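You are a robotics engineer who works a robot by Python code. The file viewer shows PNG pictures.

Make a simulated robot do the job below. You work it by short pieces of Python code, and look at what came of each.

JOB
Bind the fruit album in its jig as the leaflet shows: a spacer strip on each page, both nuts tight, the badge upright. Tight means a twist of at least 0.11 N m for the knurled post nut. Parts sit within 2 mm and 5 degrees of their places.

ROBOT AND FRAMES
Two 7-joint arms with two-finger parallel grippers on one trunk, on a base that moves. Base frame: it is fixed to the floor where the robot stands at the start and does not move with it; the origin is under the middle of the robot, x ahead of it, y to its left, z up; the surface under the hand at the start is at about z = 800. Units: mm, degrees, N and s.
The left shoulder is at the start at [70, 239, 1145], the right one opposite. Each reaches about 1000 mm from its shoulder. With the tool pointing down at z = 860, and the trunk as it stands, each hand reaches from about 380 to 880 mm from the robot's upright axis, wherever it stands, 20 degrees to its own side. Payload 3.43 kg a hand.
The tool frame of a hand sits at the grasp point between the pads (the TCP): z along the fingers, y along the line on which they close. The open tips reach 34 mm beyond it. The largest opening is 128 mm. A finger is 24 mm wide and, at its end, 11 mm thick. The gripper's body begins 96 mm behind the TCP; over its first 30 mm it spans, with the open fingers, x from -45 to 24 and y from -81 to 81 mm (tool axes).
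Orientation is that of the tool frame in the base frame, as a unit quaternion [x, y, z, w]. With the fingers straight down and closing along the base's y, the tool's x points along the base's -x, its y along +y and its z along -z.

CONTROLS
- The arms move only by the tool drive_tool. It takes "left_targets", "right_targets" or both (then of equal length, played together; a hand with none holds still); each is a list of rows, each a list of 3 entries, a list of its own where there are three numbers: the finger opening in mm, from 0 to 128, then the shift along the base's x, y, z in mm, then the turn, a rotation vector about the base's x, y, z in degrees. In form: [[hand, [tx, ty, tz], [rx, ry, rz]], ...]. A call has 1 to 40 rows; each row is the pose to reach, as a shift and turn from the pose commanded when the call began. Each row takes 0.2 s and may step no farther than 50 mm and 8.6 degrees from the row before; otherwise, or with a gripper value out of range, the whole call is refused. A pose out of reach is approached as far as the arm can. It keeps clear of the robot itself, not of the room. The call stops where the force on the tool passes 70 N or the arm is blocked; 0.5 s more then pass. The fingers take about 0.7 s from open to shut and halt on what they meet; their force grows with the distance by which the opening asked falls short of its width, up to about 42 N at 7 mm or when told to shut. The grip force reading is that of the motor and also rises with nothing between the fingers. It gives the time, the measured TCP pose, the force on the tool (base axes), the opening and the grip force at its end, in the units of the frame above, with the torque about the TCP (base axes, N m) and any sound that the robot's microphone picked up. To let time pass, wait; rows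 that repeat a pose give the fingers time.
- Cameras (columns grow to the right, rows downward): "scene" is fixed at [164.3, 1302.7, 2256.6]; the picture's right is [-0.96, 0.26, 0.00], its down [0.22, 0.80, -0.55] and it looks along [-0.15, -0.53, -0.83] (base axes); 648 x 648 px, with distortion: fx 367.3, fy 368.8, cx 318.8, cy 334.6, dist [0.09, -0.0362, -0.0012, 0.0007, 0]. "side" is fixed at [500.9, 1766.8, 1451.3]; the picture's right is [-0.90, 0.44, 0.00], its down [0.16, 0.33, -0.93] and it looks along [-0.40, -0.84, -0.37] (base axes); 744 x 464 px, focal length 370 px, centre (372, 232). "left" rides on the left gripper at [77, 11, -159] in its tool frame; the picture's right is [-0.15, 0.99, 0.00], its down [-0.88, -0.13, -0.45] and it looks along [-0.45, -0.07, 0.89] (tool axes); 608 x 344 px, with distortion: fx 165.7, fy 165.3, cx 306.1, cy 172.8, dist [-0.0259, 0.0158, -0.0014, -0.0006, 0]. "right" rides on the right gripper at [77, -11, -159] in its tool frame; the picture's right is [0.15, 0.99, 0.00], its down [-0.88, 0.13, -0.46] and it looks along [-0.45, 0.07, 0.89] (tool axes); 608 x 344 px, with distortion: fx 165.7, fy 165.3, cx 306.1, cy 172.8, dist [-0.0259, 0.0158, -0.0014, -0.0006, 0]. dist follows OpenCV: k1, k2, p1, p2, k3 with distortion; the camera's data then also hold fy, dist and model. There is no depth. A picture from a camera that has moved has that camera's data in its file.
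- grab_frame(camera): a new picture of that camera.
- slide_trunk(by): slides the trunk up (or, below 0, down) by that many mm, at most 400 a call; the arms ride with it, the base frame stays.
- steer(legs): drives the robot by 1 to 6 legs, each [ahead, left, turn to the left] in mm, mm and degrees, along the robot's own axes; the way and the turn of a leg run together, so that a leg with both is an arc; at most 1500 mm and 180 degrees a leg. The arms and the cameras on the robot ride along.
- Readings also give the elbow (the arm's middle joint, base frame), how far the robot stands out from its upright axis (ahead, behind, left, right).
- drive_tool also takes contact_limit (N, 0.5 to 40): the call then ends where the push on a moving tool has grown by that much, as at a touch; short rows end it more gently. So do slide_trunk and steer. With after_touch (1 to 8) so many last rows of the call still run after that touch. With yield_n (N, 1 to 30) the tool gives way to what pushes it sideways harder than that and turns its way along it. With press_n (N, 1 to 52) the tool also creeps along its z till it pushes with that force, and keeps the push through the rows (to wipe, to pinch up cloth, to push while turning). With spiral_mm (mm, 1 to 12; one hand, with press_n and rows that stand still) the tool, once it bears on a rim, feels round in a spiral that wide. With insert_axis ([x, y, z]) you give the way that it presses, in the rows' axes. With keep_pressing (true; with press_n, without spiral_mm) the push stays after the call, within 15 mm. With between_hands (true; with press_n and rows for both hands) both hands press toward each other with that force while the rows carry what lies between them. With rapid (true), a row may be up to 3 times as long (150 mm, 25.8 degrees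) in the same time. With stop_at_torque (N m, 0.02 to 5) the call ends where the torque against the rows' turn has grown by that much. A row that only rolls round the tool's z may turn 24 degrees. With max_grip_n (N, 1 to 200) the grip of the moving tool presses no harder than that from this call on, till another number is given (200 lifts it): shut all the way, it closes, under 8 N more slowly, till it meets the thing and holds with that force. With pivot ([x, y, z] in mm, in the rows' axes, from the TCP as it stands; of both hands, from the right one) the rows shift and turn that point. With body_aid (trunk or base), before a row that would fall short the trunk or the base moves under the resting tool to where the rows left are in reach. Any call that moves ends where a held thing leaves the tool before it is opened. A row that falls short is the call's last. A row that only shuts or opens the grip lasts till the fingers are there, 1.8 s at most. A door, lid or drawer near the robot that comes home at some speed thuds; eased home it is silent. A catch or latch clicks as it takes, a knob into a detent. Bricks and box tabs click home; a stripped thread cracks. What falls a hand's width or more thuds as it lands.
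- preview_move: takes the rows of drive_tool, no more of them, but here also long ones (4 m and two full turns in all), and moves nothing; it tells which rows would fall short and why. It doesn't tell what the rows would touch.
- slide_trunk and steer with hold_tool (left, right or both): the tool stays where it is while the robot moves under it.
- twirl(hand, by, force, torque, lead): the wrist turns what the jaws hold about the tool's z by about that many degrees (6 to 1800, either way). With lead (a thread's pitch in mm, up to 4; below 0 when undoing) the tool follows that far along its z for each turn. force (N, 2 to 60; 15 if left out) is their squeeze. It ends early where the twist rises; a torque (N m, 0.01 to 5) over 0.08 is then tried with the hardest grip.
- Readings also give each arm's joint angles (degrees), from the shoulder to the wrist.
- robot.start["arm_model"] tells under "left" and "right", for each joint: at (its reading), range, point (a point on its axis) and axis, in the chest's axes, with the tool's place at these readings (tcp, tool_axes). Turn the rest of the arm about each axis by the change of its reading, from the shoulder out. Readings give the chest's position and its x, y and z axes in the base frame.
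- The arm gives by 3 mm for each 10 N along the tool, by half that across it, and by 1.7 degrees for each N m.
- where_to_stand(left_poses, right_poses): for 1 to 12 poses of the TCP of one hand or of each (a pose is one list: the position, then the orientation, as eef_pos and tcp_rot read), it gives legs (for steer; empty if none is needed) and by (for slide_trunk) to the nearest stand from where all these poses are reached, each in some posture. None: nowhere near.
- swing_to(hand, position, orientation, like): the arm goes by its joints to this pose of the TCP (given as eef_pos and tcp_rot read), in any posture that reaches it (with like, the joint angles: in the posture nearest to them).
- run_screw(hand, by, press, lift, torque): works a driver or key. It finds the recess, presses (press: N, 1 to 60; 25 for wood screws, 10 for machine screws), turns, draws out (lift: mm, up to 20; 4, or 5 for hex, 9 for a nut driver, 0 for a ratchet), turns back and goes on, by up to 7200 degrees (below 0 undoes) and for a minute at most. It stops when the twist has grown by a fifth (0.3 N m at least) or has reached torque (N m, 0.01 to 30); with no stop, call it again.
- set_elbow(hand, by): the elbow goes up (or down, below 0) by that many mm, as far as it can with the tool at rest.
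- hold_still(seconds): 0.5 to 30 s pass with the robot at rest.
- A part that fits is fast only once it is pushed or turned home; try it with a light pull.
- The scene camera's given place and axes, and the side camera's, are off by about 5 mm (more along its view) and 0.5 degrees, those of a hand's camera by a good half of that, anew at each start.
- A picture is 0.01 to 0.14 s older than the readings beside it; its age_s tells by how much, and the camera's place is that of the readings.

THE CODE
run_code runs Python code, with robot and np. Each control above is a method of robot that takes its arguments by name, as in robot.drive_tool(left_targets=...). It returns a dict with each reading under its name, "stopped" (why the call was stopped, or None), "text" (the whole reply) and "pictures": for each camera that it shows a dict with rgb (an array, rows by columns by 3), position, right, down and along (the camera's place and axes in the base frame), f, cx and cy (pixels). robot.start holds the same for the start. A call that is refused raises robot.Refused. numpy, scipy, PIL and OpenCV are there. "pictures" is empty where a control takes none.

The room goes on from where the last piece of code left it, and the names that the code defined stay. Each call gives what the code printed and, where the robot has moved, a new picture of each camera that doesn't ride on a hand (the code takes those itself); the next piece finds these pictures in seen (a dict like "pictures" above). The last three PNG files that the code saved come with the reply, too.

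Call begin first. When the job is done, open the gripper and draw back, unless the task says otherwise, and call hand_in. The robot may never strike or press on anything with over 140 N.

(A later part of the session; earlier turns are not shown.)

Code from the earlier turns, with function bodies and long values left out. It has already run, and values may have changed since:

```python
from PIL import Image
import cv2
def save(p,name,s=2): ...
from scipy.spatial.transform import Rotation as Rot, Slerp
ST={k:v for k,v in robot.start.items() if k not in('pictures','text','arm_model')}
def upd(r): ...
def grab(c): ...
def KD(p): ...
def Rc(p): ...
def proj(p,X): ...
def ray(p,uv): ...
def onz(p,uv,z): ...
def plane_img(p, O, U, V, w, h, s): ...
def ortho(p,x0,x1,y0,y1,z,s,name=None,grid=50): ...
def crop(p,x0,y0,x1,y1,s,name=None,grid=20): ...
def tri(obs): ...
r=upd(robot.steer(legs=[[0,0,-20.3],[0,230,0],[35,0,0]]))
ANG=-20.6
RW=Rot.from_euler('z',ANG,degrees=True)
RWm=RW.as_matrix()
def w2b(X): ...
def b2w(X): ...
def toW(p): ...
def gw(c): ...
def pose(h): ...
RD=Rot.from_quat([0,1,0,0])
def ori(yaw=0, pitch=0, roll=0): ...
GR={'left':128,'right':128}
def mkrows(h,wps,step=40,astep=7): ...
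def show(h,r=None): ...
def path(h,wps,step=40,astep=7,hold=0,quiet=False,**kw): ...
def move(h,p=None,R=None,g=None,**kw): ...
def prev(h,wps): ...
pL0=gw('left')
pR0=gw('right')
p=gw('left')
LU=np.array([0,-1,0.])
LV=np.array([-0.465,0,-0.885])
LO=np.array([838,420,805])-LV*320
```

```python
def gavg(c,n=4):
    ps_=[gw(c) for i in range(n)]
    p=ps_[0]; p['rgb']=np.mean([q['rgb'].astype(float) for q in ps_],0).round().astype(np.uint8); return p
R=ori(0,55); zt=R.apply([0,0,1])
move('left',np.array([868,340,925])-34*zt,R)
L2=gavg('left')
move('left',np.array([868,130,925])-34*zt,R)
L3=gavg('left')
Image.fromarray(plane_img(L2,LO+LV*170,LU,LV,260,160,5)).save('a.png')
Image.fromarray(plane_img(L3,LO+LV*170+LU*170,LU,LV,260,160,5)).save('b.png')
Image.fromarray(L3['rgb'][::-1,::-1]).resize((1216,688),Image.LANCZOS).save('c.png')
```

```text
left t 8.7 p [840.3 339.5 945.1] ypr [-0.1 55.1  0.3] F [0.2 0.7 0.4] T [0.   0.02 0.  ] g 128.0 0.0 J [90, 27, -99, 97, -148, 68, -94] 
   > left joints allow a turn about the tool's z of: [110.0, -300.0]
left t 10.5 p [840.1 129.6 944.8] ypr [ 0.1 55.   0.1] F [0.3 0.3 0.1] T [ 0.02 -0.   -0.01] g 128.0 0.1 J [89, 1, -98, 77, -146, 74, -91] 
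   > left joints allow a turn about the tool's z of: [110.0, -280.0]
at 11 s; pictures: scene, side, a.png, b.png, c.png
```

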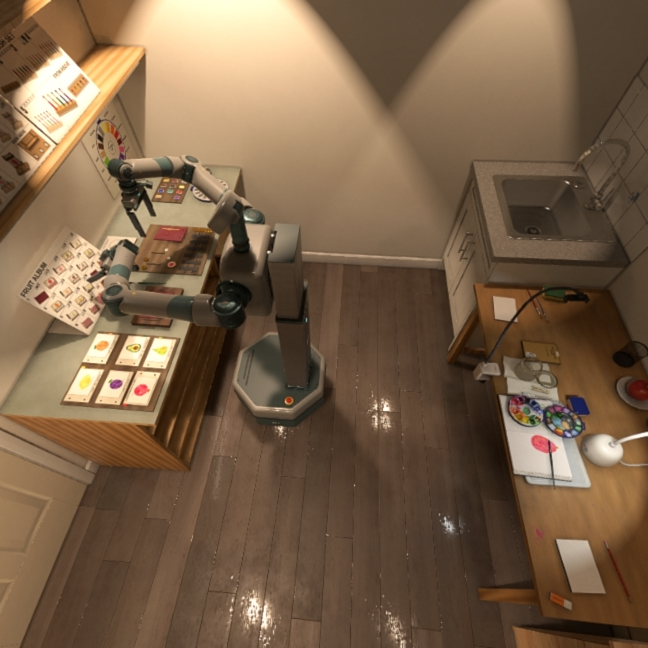

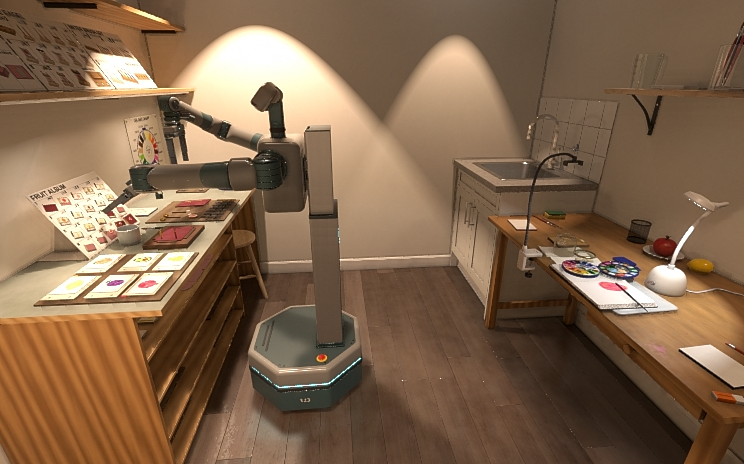

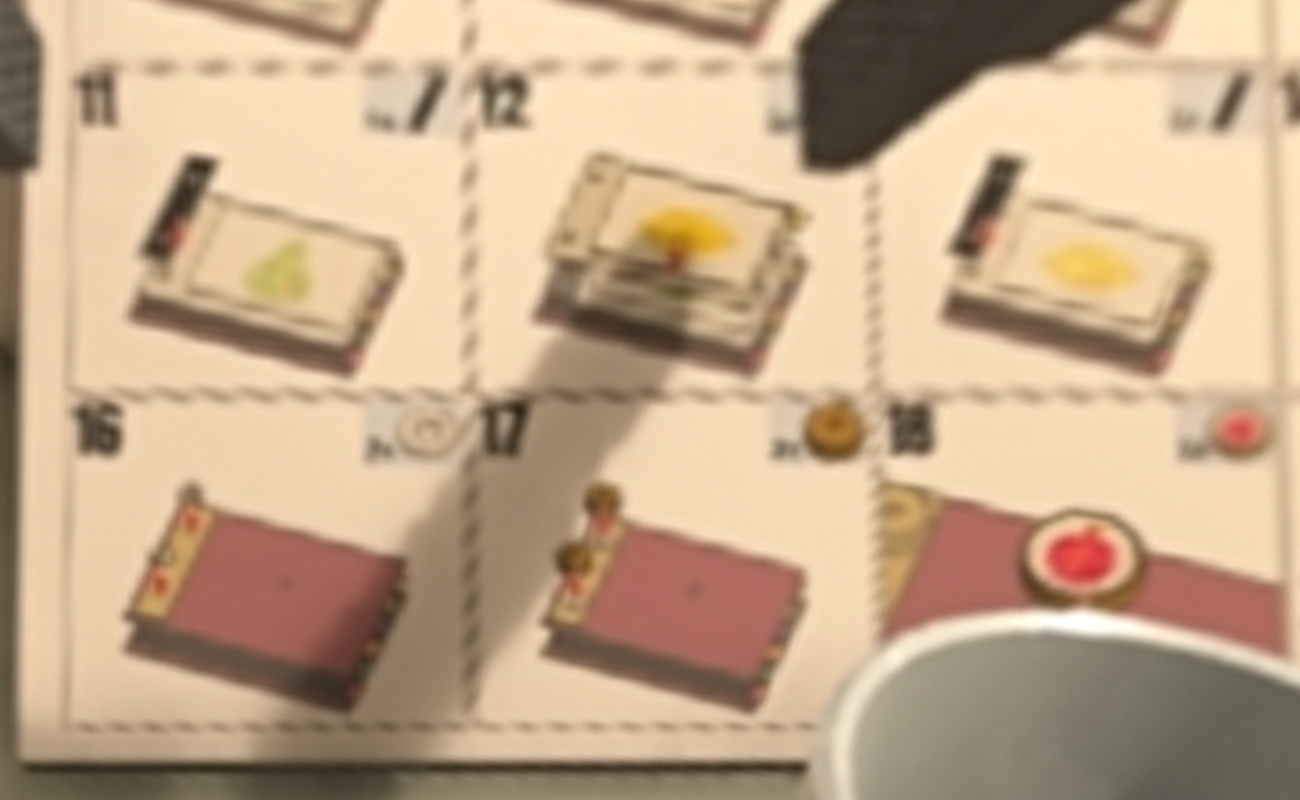

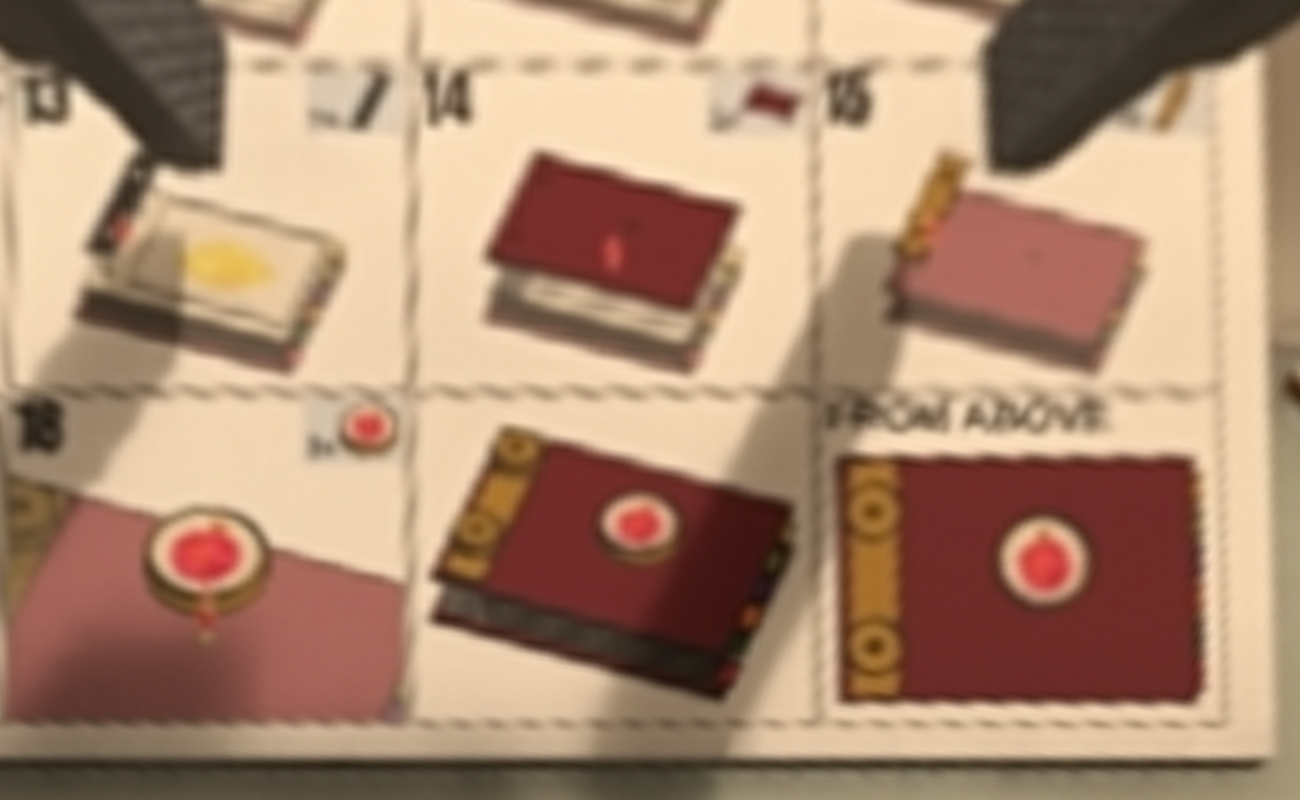

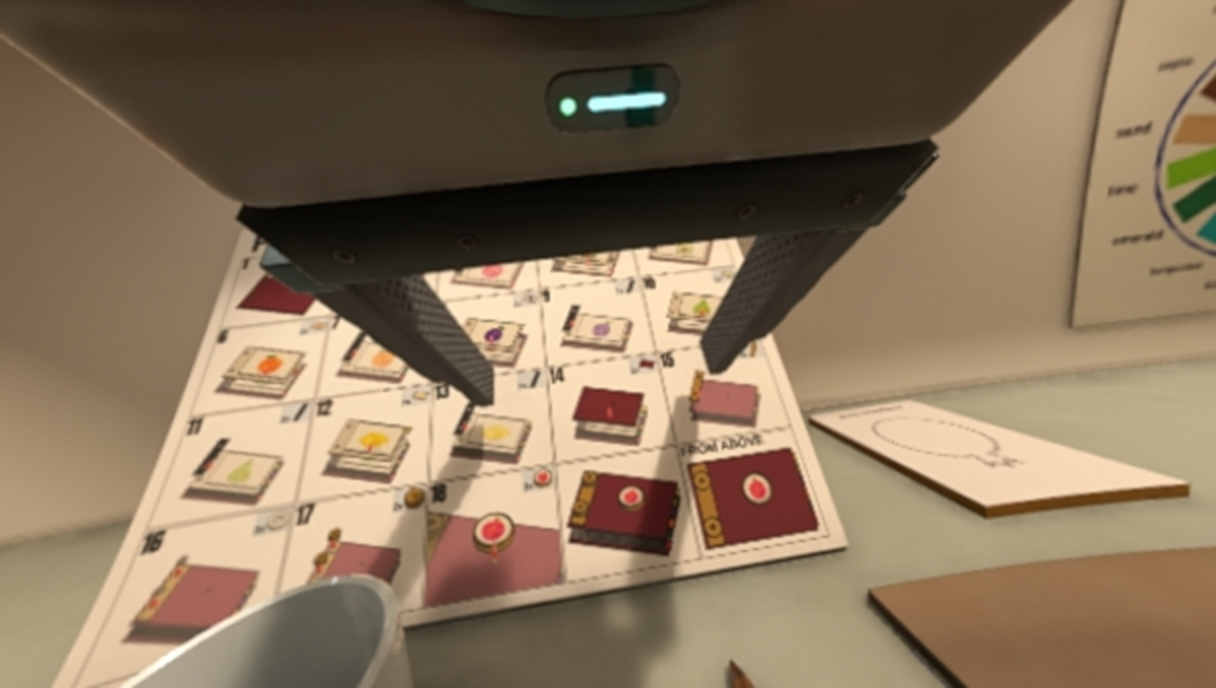

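```python
def orthoW(p,u0,u1,v0,v1,z,s,name=None,grid=20): return ortho(p,u0,u1,v0,v1,z,s,name,grid)
path('left',[([760,230,1020],ori(0,35),None),([640,240,950],ori(0,0),None)])
move('right',[640,-100,950],ori(0,0))
J1=gavg('left');T1=gavg('right')
orthoW(J1,480,700,90,370,830,4.5,'a.png')
orthoW(T1,460,790,-380,60,815,3,'b.png',50)
Image.fromarray(np.vstack([J1['rgb'][:240][::-1,::-1],T1['rgb'][:240][::-1,::-1]])).resize((1216,960),Image.LANCZOS).save('c.png')
```

```text
left t 12.9 p [639.  241.4 950.9] ypr [-0.1 -0.1 -0.2] F [-0.2  0.7 -0.4] T [-0.01  0.01  0.02] g 128.0 0.0 J [91, 16, -85, 92, -89, 95, -104] 
   > left joints allow a turn about the tool's z of: [60.0, -280.0]
right t 15.2 p [638.8 -97.3 952.7] ypr [ 0.2 -0.   0. ] F [-0.9 -0.4 -0.1] T [-0.01 -0.01 -0.03] g 128.1 0.1 J [92, 53, -86, 102, -88, 95, -131] 
   > right joints allow a turn about the tool's z of: [300.0, -40.0]
at 15 s; pictures: scene, side, a.png, b.png, c.png
```

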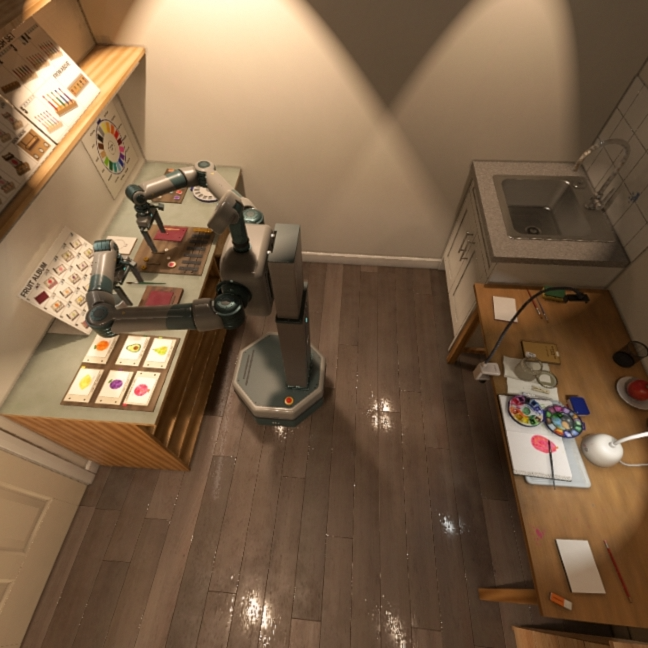

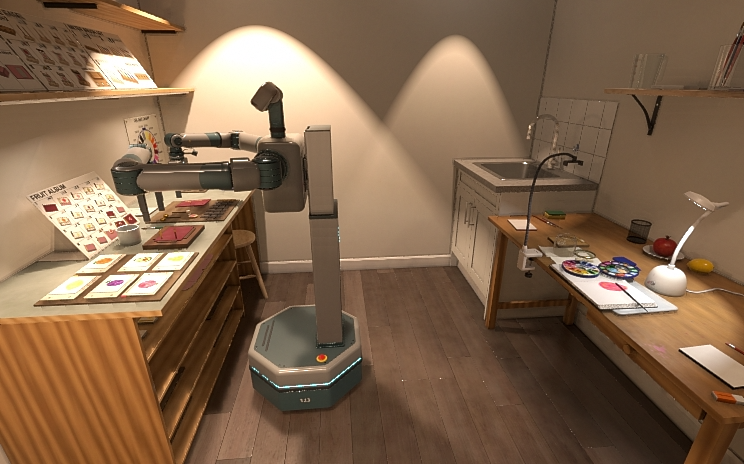

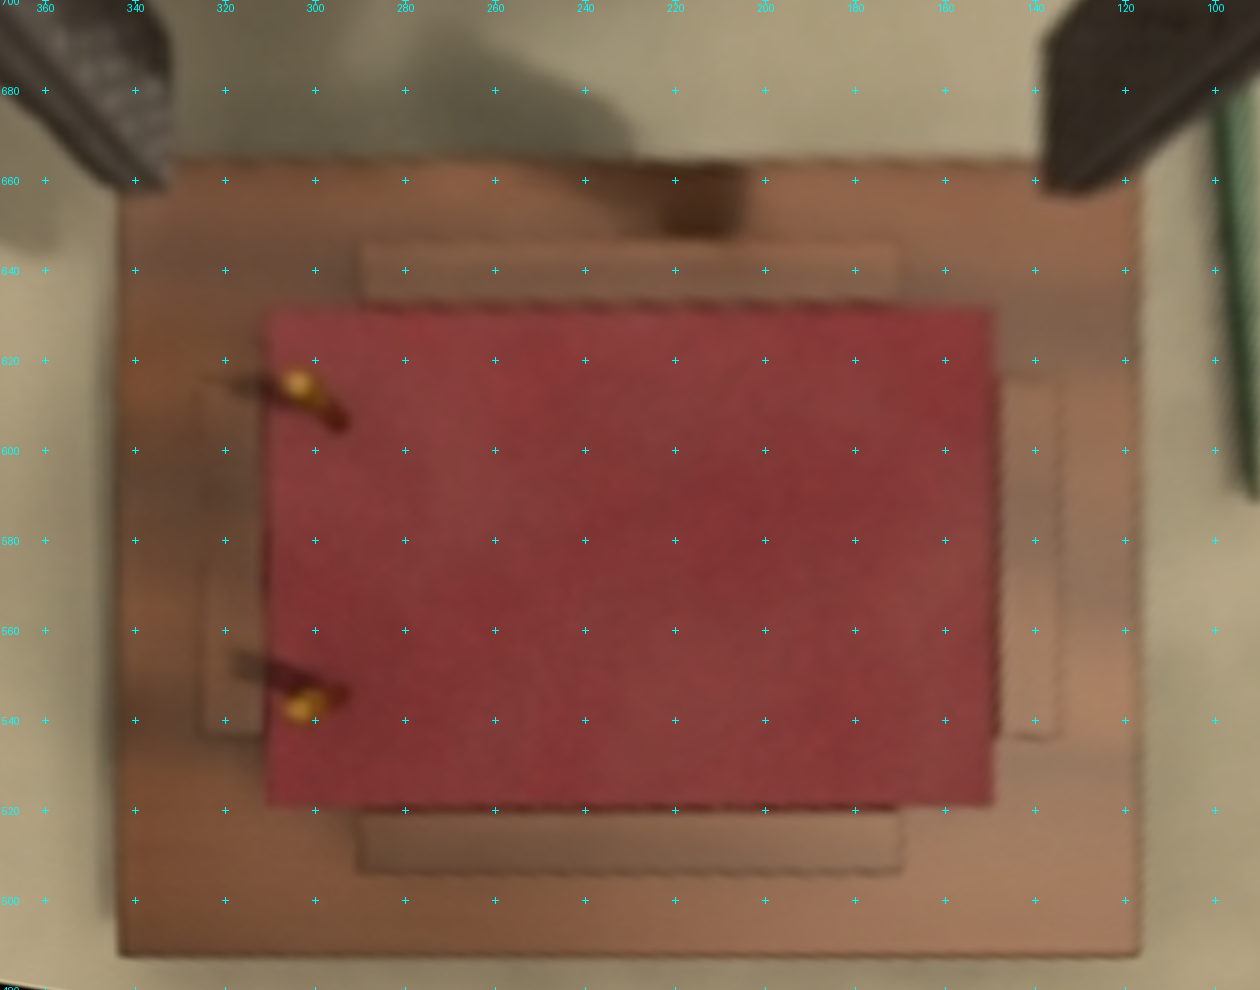

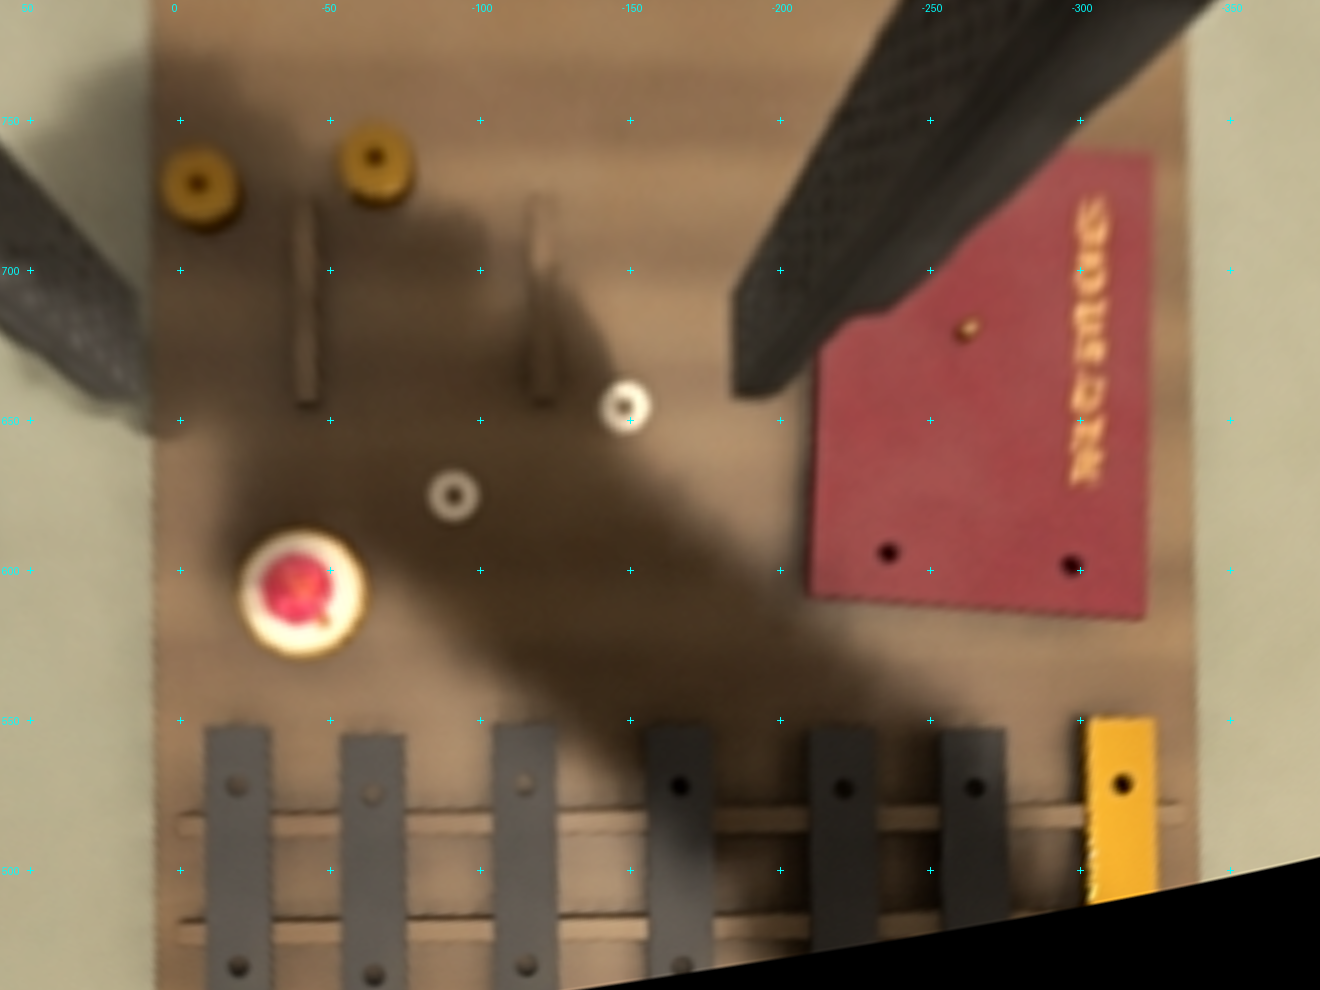

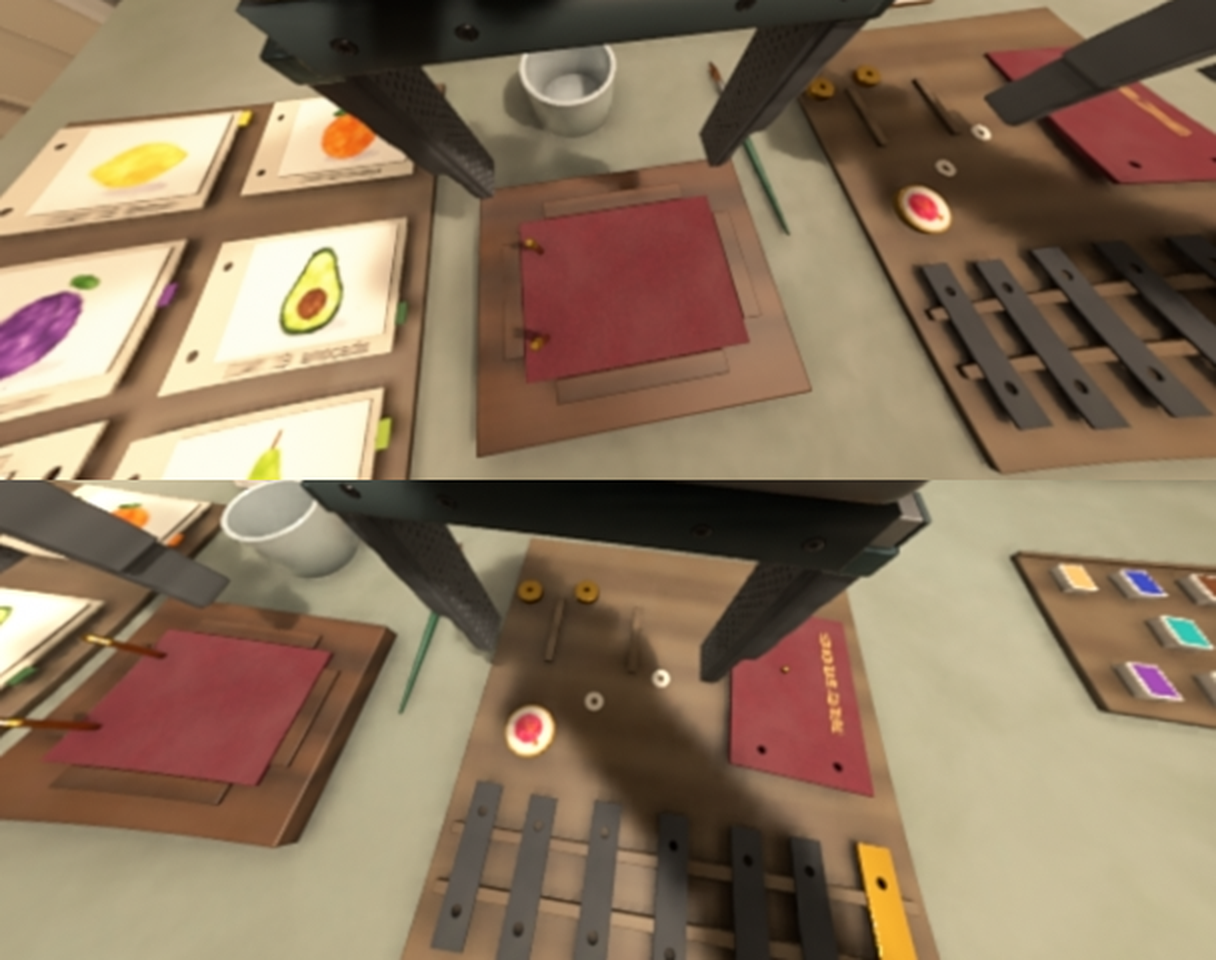

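```python
CAM={'left':np.array([77,11,-159.]),'right':np.array([77,-11,-159.])}
def campose(h,c,R): return np.asarray(c,float)-R.apply(CAM[h])
R=ori(0,70)
pl_=campose('left',[430,270,915],R); print(pl_)
prev('left',[(pl_+[0,0,30],R,None),(pl_,R,None)])
pr_=campose('right',[480,-80,900],R); print(pr_)
prev('right',[(pr_+[0,0,30],R,None),(pr_,R,None)])
print(tri([(J1,proj(J1,[615,304,830])),(T1,(608-1-89/2,240-1-(639-480)/2))]))
```

```text
[605.75 259.   932.98]
every row is in reach
[655.75 -69.   917.98]
right hand would fall short: row 11, 12 (row 11: joint 5 at its end (1 is at the shoulder); short by 4.0 mm and 8.0 degrees; another posture of the arm reaches the last pose; with body_aid the robot looks for a place from which the rows are in reach)
(array([605.32, 296.21, 872.28]), [array([-0.1, -1.5]), array([-0.9,  1.2])])
at 15 s; pictures: scene, side
```

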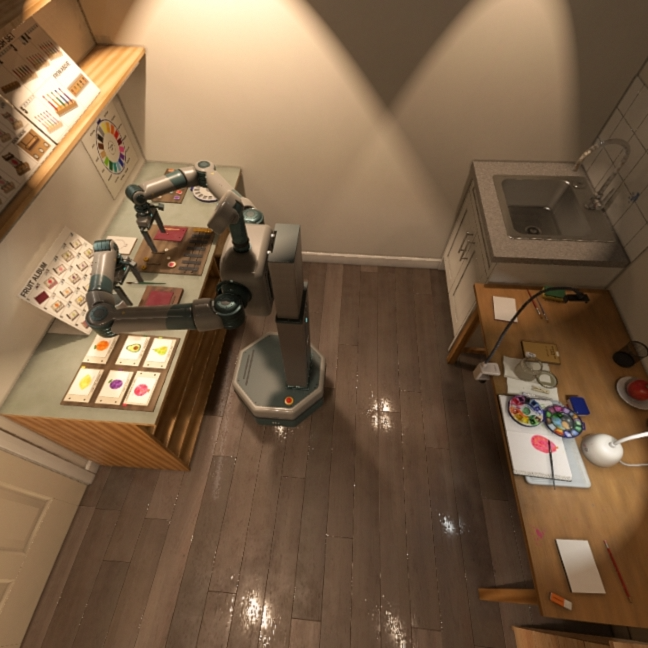

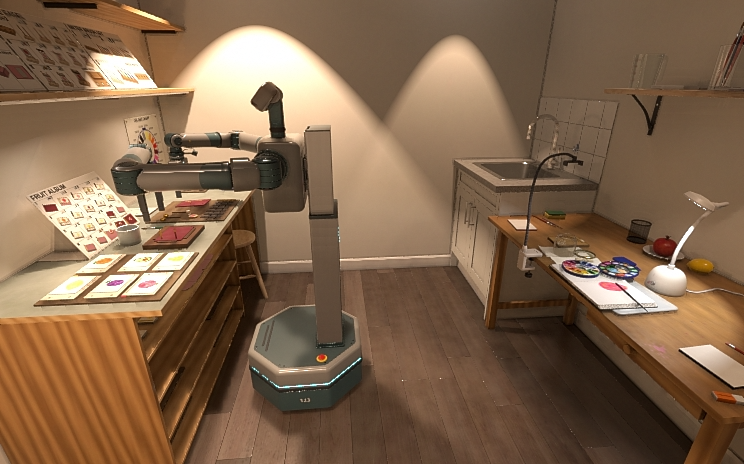

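```python
def flip(p,rows=230,s=2.2,name=None):
    a=np.ascontiguousarray(p['rgb'][:rows][::-1,::-1])
    I=Image.fromarray(cv2.resize(a,None,fx=s,fy=s,interpolation=cv2.INTER_CUBIC))
    if name:I.save(name)
    return I
def view(p,target,fov=60,size=(1200,800),name=None):
    # virtual upright pinhole looking at target
    a=np.asarray(target,float)-p['position'];a/=np.linalg.norm(a)
    r=np.cross(a,[0,0,1.]); r/=np.linalg.norm(r); d=np.cross(a,r)
    w=200*np.tan(np.radians(fov/2)); s=size[0]/w; h=size[1]/s
    I=Image.fromarray(plane_img(p,p['position']+100*a-r*w/2-d*h/2,r,d,w,h,s))
    if name:I.save(name)
    return I
path('left',[(pl_+[0,0,30],R,None),(pl_,R,None)])
R2=ori(0,58)
pr_=campose('right',[490,-80,930],R2)
path('right',[(pr_+[0,0,40],R2,None),(pr_,R2,None)])
J2=gavg('left');T2=gavg('right')
flip(J2,name='a.png');flip(T2,name='b.png');view(J2,[575,290,850],50,name='c.png')
```

```text
left t 18.2 p [605.9 256.8 933.2] ypr [-0.3 70.4  0.2] F [ 0.4 -0.4 -0.6] T [ 0.04 -0.    0.  ] g 128.0 0.2 J [100, 7, -127, 133, -160, 108, -44] 
   > left joints allow a turn about the tool's z of: [150.0, -220.0]
right t 20.7 p [666.5 -68.4 907.8] ypr [-0.8 58.2  0.3] F [ 0.2 -0.2  0. ] T [-0.03  0.01 -0.03] g 128.1 0.1 J [75, 63, -92, 133, -164, 71, -94] 
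   > right joints allow a turn about the tool's z of: [320.0, -70.0]
at 21 s; pictures: scene, side, a.png, b.png, c.png
```

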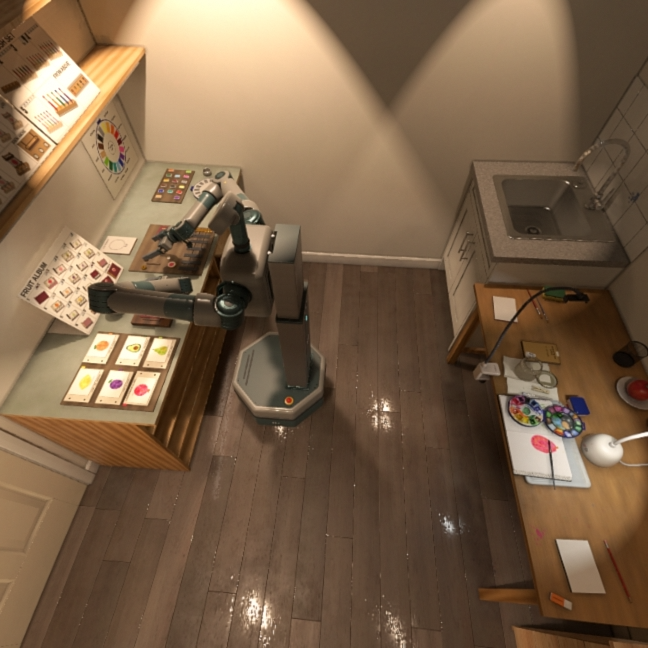

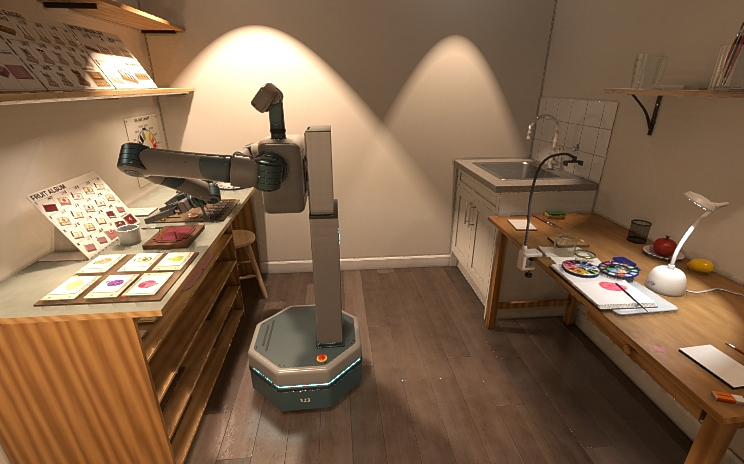

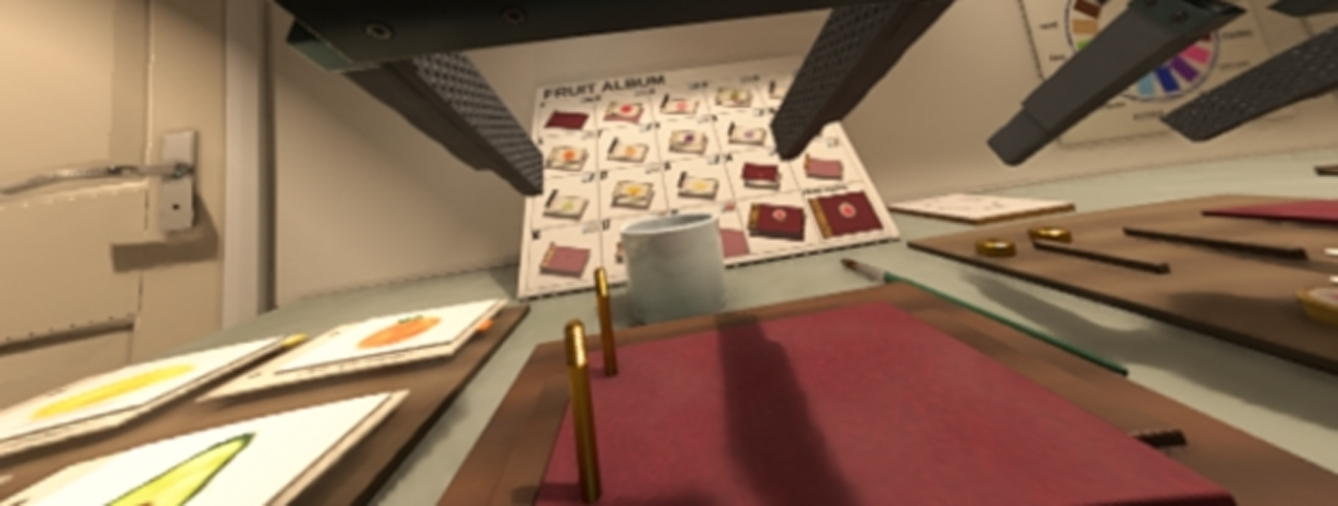

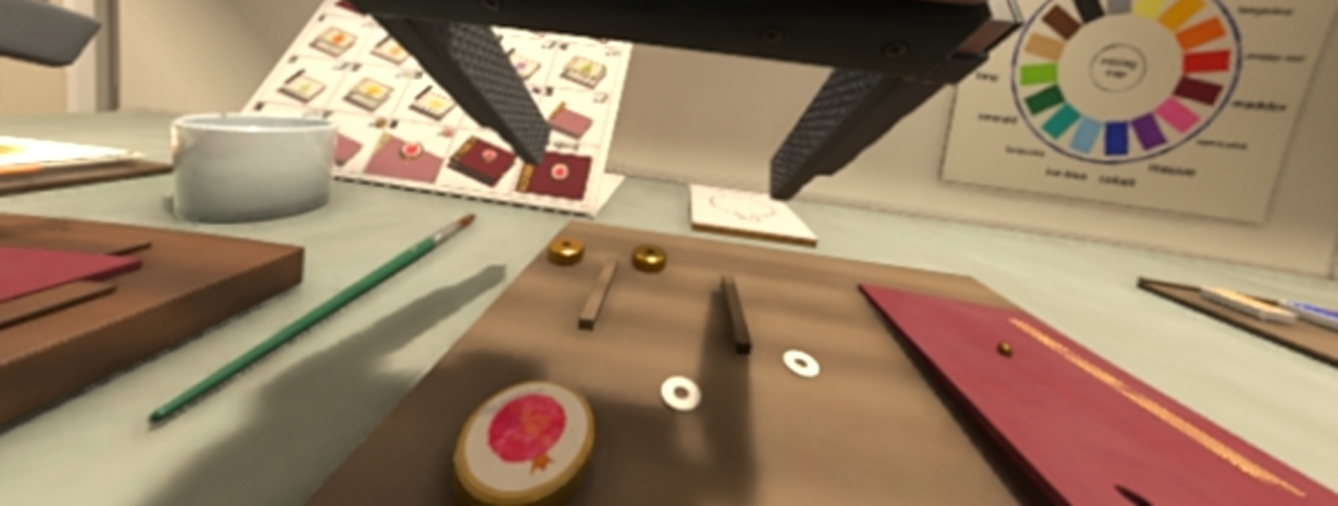

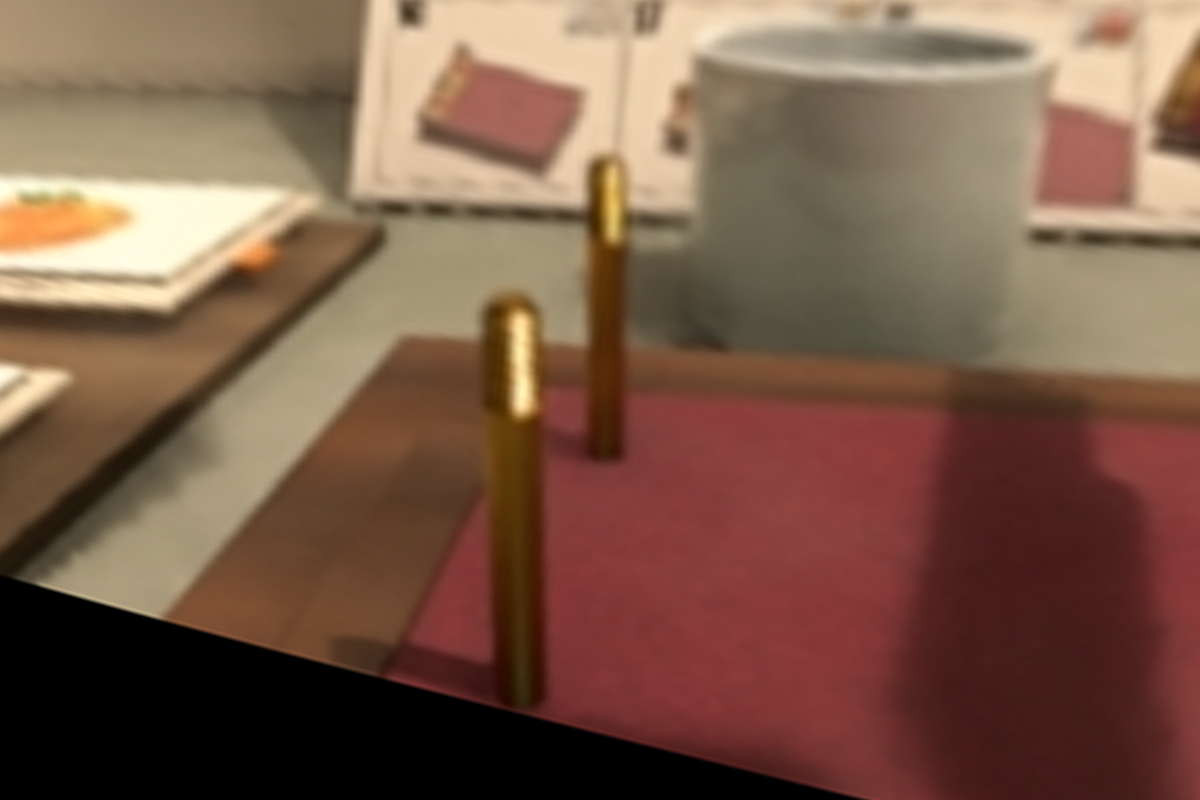

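```python
VL=[pL0,J1,J2]; VR=[pR0,T1,T2]
path('left',[([615,270,970],ori(0,50),None),([640,330,950],ori(0,0),None)])
VL.append(gavg('left',2))
for (p_,R_) in [([620,520,900],ori(0,0)),([680,600,920],ori(0,25)),([700,560,900],ori(45,0)),([630,540,900],ori(90,0)),([540,600,900],ori(90,0)),([700,640,900],ori(90,0)),([600,600,920],ori(135,0)),([560,580,910],ori(180,0)),([570,580,910],ori(225,0)),([540,600,900],ori(270,0))]:
    move('left',p_,R_); VL.append(gavg('left',2))
def sheet(V,cols=3,rows=230,s=1):
    ims=[np.array(flip(p,rows,s)) for p in V]
    while len(ims)%cols: ims.append(np.zeros_like(ims[0]))
    return Image.fromarray(np.vstack([np.hstack(ims[i:i+cols]) for i in range(0,len(ims),cols)]))
sheet(VL[3:],3).save('a.png')
orthoW(VL[7],430,830,400,800,820,2.8,'b.png',50)
```

```text
left t 23.5 p [640.1 332.5 949.6] ypr [-0.1 -0.3 -0.3] F [-0.8  0.5  0.7] T [-0.04 -0.01 -0.04] g 128.0 0.0 J [107, 26, -108, 98, -76, 78, -111] 
   > left joints allow a turn about the tool's z of: [60.0, -300.0]
left t 25.8 p [620.4 518.6 899.5] ypr [-0.  -0.   0.1] F [ 0.2 -0.8  0. ] T [ 0.02  0.01 -0.01] g 128.0 0.1 J [106, 48, -113, 106, -83, 76, -124] 
   > left joints allow a turn about the tool's z of: [40.0, -300.0]
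left t 27.1 p [681.1 599.4 919.6] ypr [-0.  25.2 -0.1] F [ 0.5 -1.5 -0.6] T [0.01 0.03 0.01] g 128.0 0.0 J [106, 60, -114, 112, -107, 63, -124] 
   > left joints allow a turn about the tool's z of: [50.0, -300.0]
left t 29.2 p [699.8 559.5 900.6] ypr [45.1 -0.1  0.1] F [-0.6  1.6 -0.6] T [ 0.03  0.   -0.01] g 128.0 0.0 J [103, 44, -113, 88, -80, 77, -94] 
   > left joints allow a turn about the tool's z of: [70.0, -270.0]
left t 31.0 p [628.4 540.1 901.3] ypr [90.1  0.2 -0.4] F [-0.1  0.2 -1.2] T [ 0.   -0.01 -0.02] g 128.0 0.2 J [107, 49, -115, 104, -83, 75, -38] 
   > left joints allow a turn about the tool's z of: [130.0, -210.0]
left t 32.2 p [540.7 599.1 898.1] ypr [90.1  0.1  0.1] F [0.1 0.6 0.2] T [ 0.   -0.01  0.01] g 128.0 0.1 J [111, 63, -118, 119, -86, 78, -37] 
   > left joints allow a turn about the tool's z of: [130.0, -210.0]
left t 33.8 p [698.1 640.4 901. ] ypr [90.1  0.   0.4] F [-0.2  0.7 -0.4] T [ 0.02 -0.03  0.03] g 128.0 0.1 J [106, 49, -116, 83, -78, 77, -60] 
   > left joints allow a turn about the tool's z of: [110.0, -240.0]
left t 35.8 p [600.7 599.9 918.7] ypr [134.7   0.2  -0. ] F [-0.1  0.7  0.3] T [-0.03 -0.01  0.  ] g 128.0 0.1 J [112, 57, -119, 107, -82, 77, 1] 
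   > left joints allow a turn about the tool's z of: [170.0, -170.0]
left t 37.7 p [560.8 582.7 911.9] ypr [-179.8    0.1   -0.3] F [ 0.2  0.3 -0.2] T [ 0.    0.02 -0.01] g 128.0 0.1 J [115, 58, -122, 116, -83, 75, 54] 
   > left joints allow a turn about the tool's z of: [220.0, -120.0]
left t 39.6 p [570.4 578.7 909.6] ypr [-135.2   -0.     0. ] F [ 0.2  0.2 -0.1] T [-0.02  0.03 -0.04] g 128.0 0.1 J [115, 57, -123, 114, -83, 74, 97] 
   > left joints allow a turn about the tool's z of: [270.0, -70.0]
left t 41.4 p [539.5 600.3 899.9] ypr [-89.8   0.1   0.2] F [0.8 1.3 0.7] T [ 0.   -0.01 -0.01] g 128.0 0.1 J [114, 63, -122, 119, -86, 75, 143] 
   > left joints allow a turn about the tool's z of: [310.0, -30.0]
at 41 s; pictures: scene, side, a.png, b.png
```

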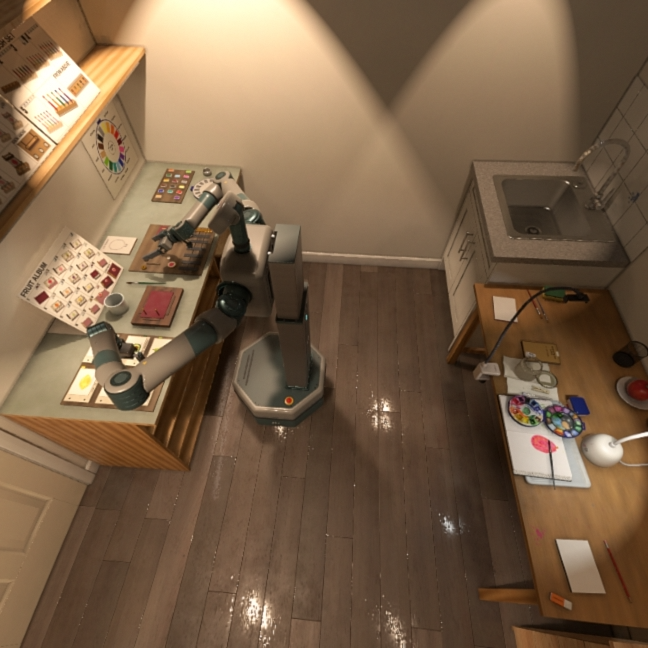

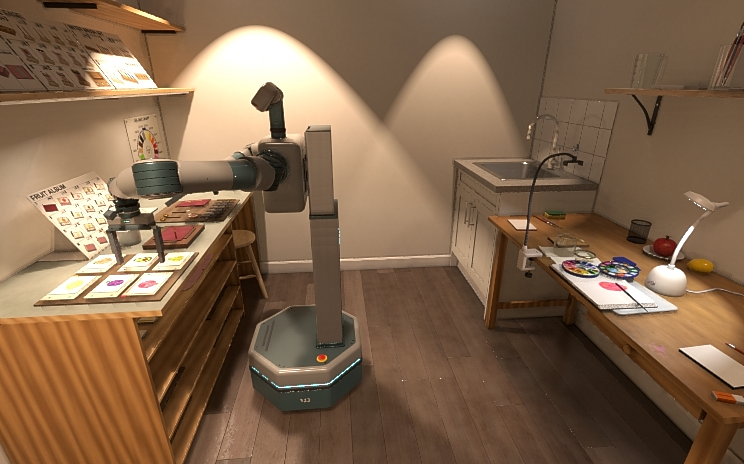

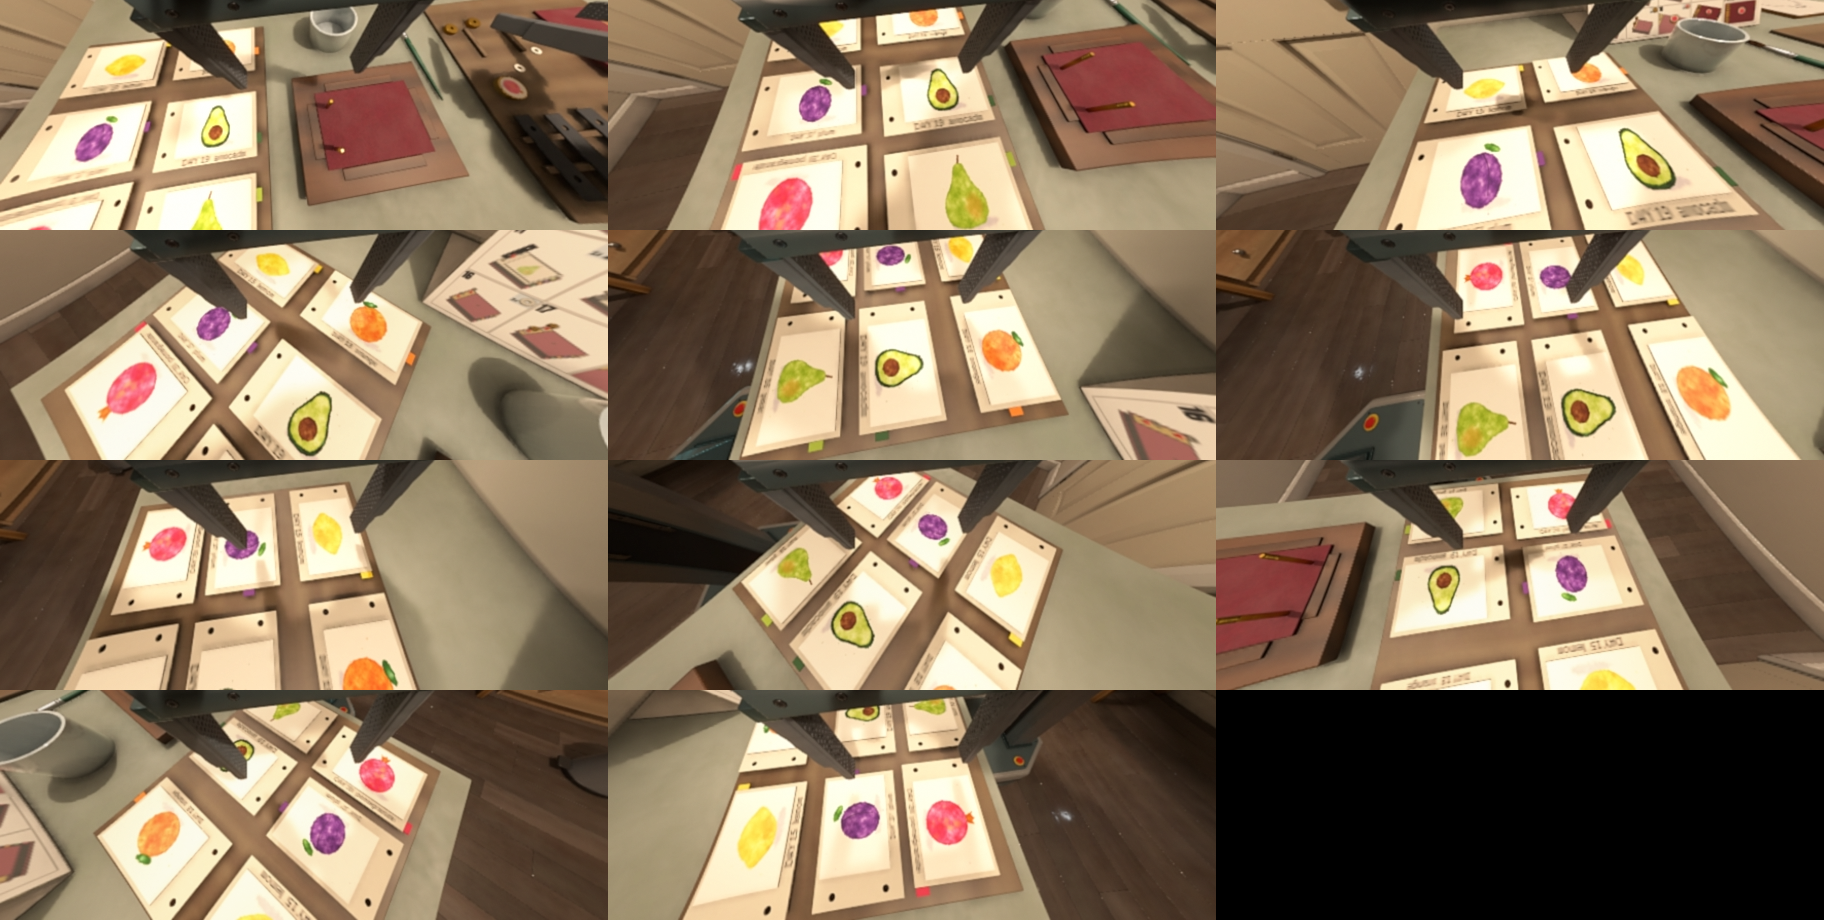

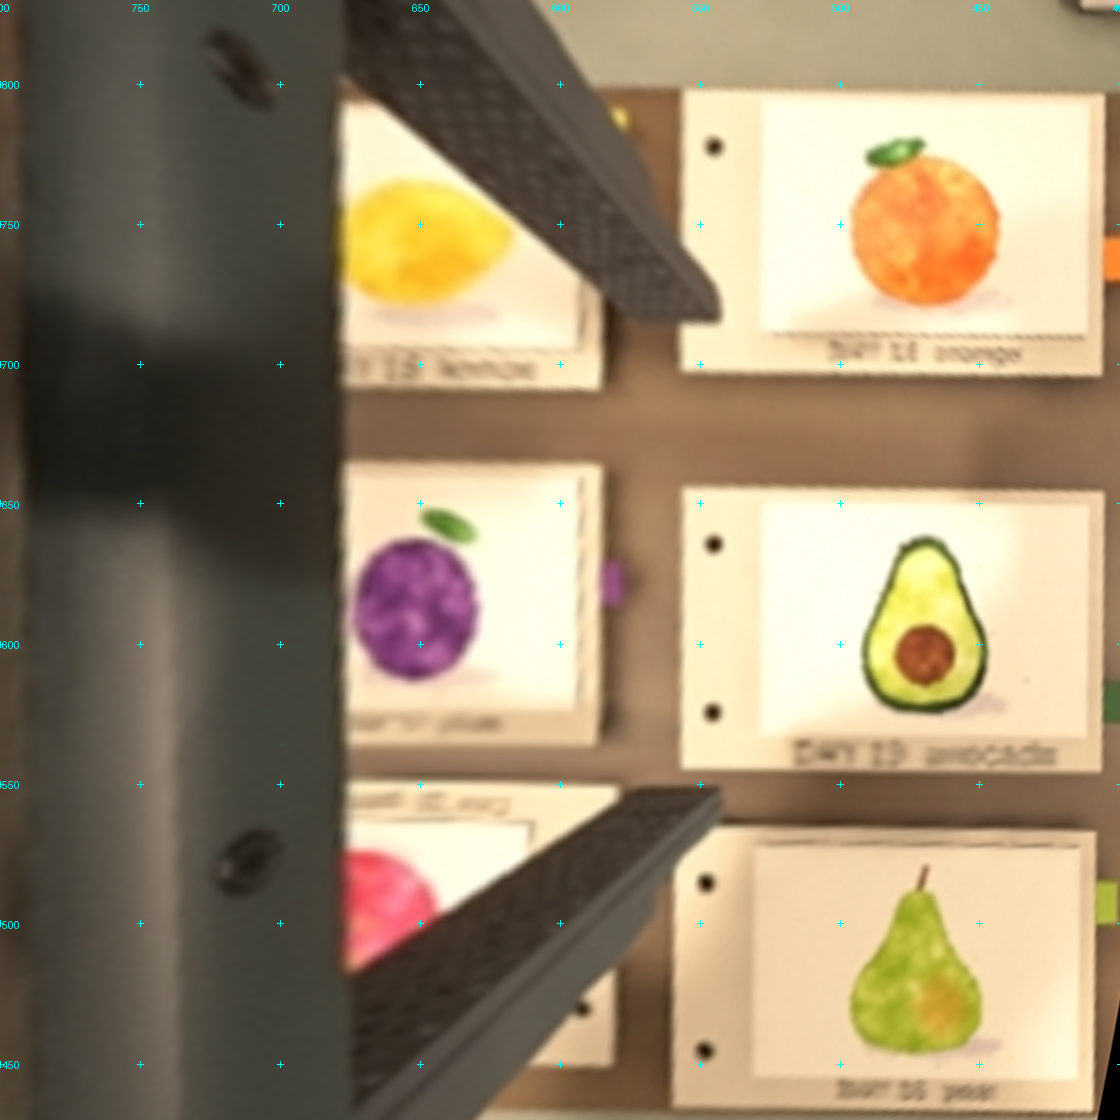

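```python
R2=ori(0,50)
move('right',campose('right',[545,-110,905],R2)+[0,0,15],R2); VR.append(gavg('right',3)); T3=VR[-1]
path('right',[([680,-100,930],ori(0,25),None),([690,-80,890],ori(0,0),None)]); VR.append(gavg('right',2))
for (p_,R_) in [([690,-250,890],ori(0,0)),([550,-250,890],ori(0,0)),([550,-80,890],ori(0,0)),([580,-130,900],ori(-45,0)),([600,-160,895],ori(-90,0)),([560,-130,900],ori(-135,0)),([560,-140,895],ori(-180,0)),([600,-120,900],ori(-225,0)),([600,-80,900],ori(-270,0))]:
    move('right',p_,R_); VR.append(gavg('right',2))
sheet(VR[3:],3).save('a.png')
flip(T3,name='b.png')
```

```text
right t 43.1 p [ 717.6 -100.6  877.1] ypr [-0.1 50.   0.2] F [ 1.3 -0.5  0.2] T [-0.01 -0.03 -0.02] g 128.1 0.0 J [76, 61, -91, 118, -151, 60, -105] 
   > right joints allow a turn about the tool's z of: [340.0, -100.0]
right t 45.3 p [689.2 -81.1 889.6] ypr [ 0.2 -0.4  0.1] F [-0.1  0.4  0.8] T [-0.01  0.01 -0.02] g 128.1 0.1 J [89, 46, -92, 91, -90, 88, -136] 
   > right joints allow a turn about the tool's z of: [300.0, -30.0]
right t 46.9 p [ 691.7 -248.8  890.1] ypr [ 0.2 -0.   0.1] F [ 0.8 -0.5  0.3] T [-0.03 -0.   -0.03] g 128.1 0.1 J [88, 58, -90, 80, -91, 88, -157] 
   > right joints allow a turn about the tool's z of: [330.0, -10.0]
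right t 48.3 p [ 548.8 -250.5  888.3] ypr [-0.3  0.1 -0.1] F [-0.6 -1.2 -0.4] T [ 0.   -0.01 -0.04] g 128.1 0.0 J [89, 75, -92, 109, -92, 87, -146] 
   > right joints allow a turn about the tool's z of: [310.0, -20.0]
right t 50.1 p [548.4 -79.  891.1] ypr [-0.   0.2 -0.2] F [-0.1  0.1 -1.3] T [ 0.02 -0.02  0.  ] g 128.1 0.0 J [89, 59, -91, 120, -92, 88, -119] 
   > right joints allow a turn about the tool's z of: [290.0, -50.0]
right t 51.9 p [ 582.6 -131.1  899.7] ypr [-45.2  -0.2   0.1] F [-0.3 -0.4  0.4] T [0.02 0.02 0.  ] g 128.1 0.1 J [89, 62, -90, 112, -91, 89, -85] 
   > right joints allow a turn about the tool's z of: [250.0, -80.0]
right t 53.8 p [ 599.  -159.2  895.2] ypr [-89.7  -0.1  -0.2] F [-0.2  0.2 -0.2] T [ 0.02 -0.02  0.02] g 128.1 0.0 J [87, 62, -88, 106, -92, 89, -46] 
   > right joints allow a turn about the tool's z of: [210.0, -120.0]
right t 56.4 p [ 560.2 -130.7  899.1] ypr [-135.2    0.4    0.2] F [0.  0.2 0.3] T [-0.01 -0.01 -0.03] g 128.1 0.1 J [86, 64, -88, 116, -92, 90, 7] 
   > right joints allow a turn about the tool's z of: [160.0, -180.0]
right t 58.3 p [ 558.9 -140.8  896.1] ypr [180.   -0.3   0.2] F [ 0.1 -0.7  0.4] T [-0.03  0.02 -0.02] g 128.1 0.2 J [84, 65, -86, 116, -93, 90, 51] 
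   > right joints allow a turn about the tool's z of: [120.0, -220.0]
right t 60.2 p [ 599.4 -120.2  900.9] ypr [134.9  -0.    0. ] F [-0.3 -0.6  0.7] T [-0.01 -0.   -0.01] g 128.1 0.0 J [85, 59, -86, 109, -93, 90, 95] 
   > right joints allow a turn about the tool's z of: [70.0, -260.0]
right t 62.1 p [602.9 -79.5 899.5] ypr [90.2  0.1  0.2] F [ 0.6 -0.4  0.2] T [ 0.   -0.01  0.03] g 128.1 0.0 J [86, 55, -86, 110, -92, 91, 145] 
   > right joints allow a turn about the tool's z of: [20.0, -310.0]
at 62 s; pictures: scene, side, a.png, b.png
```

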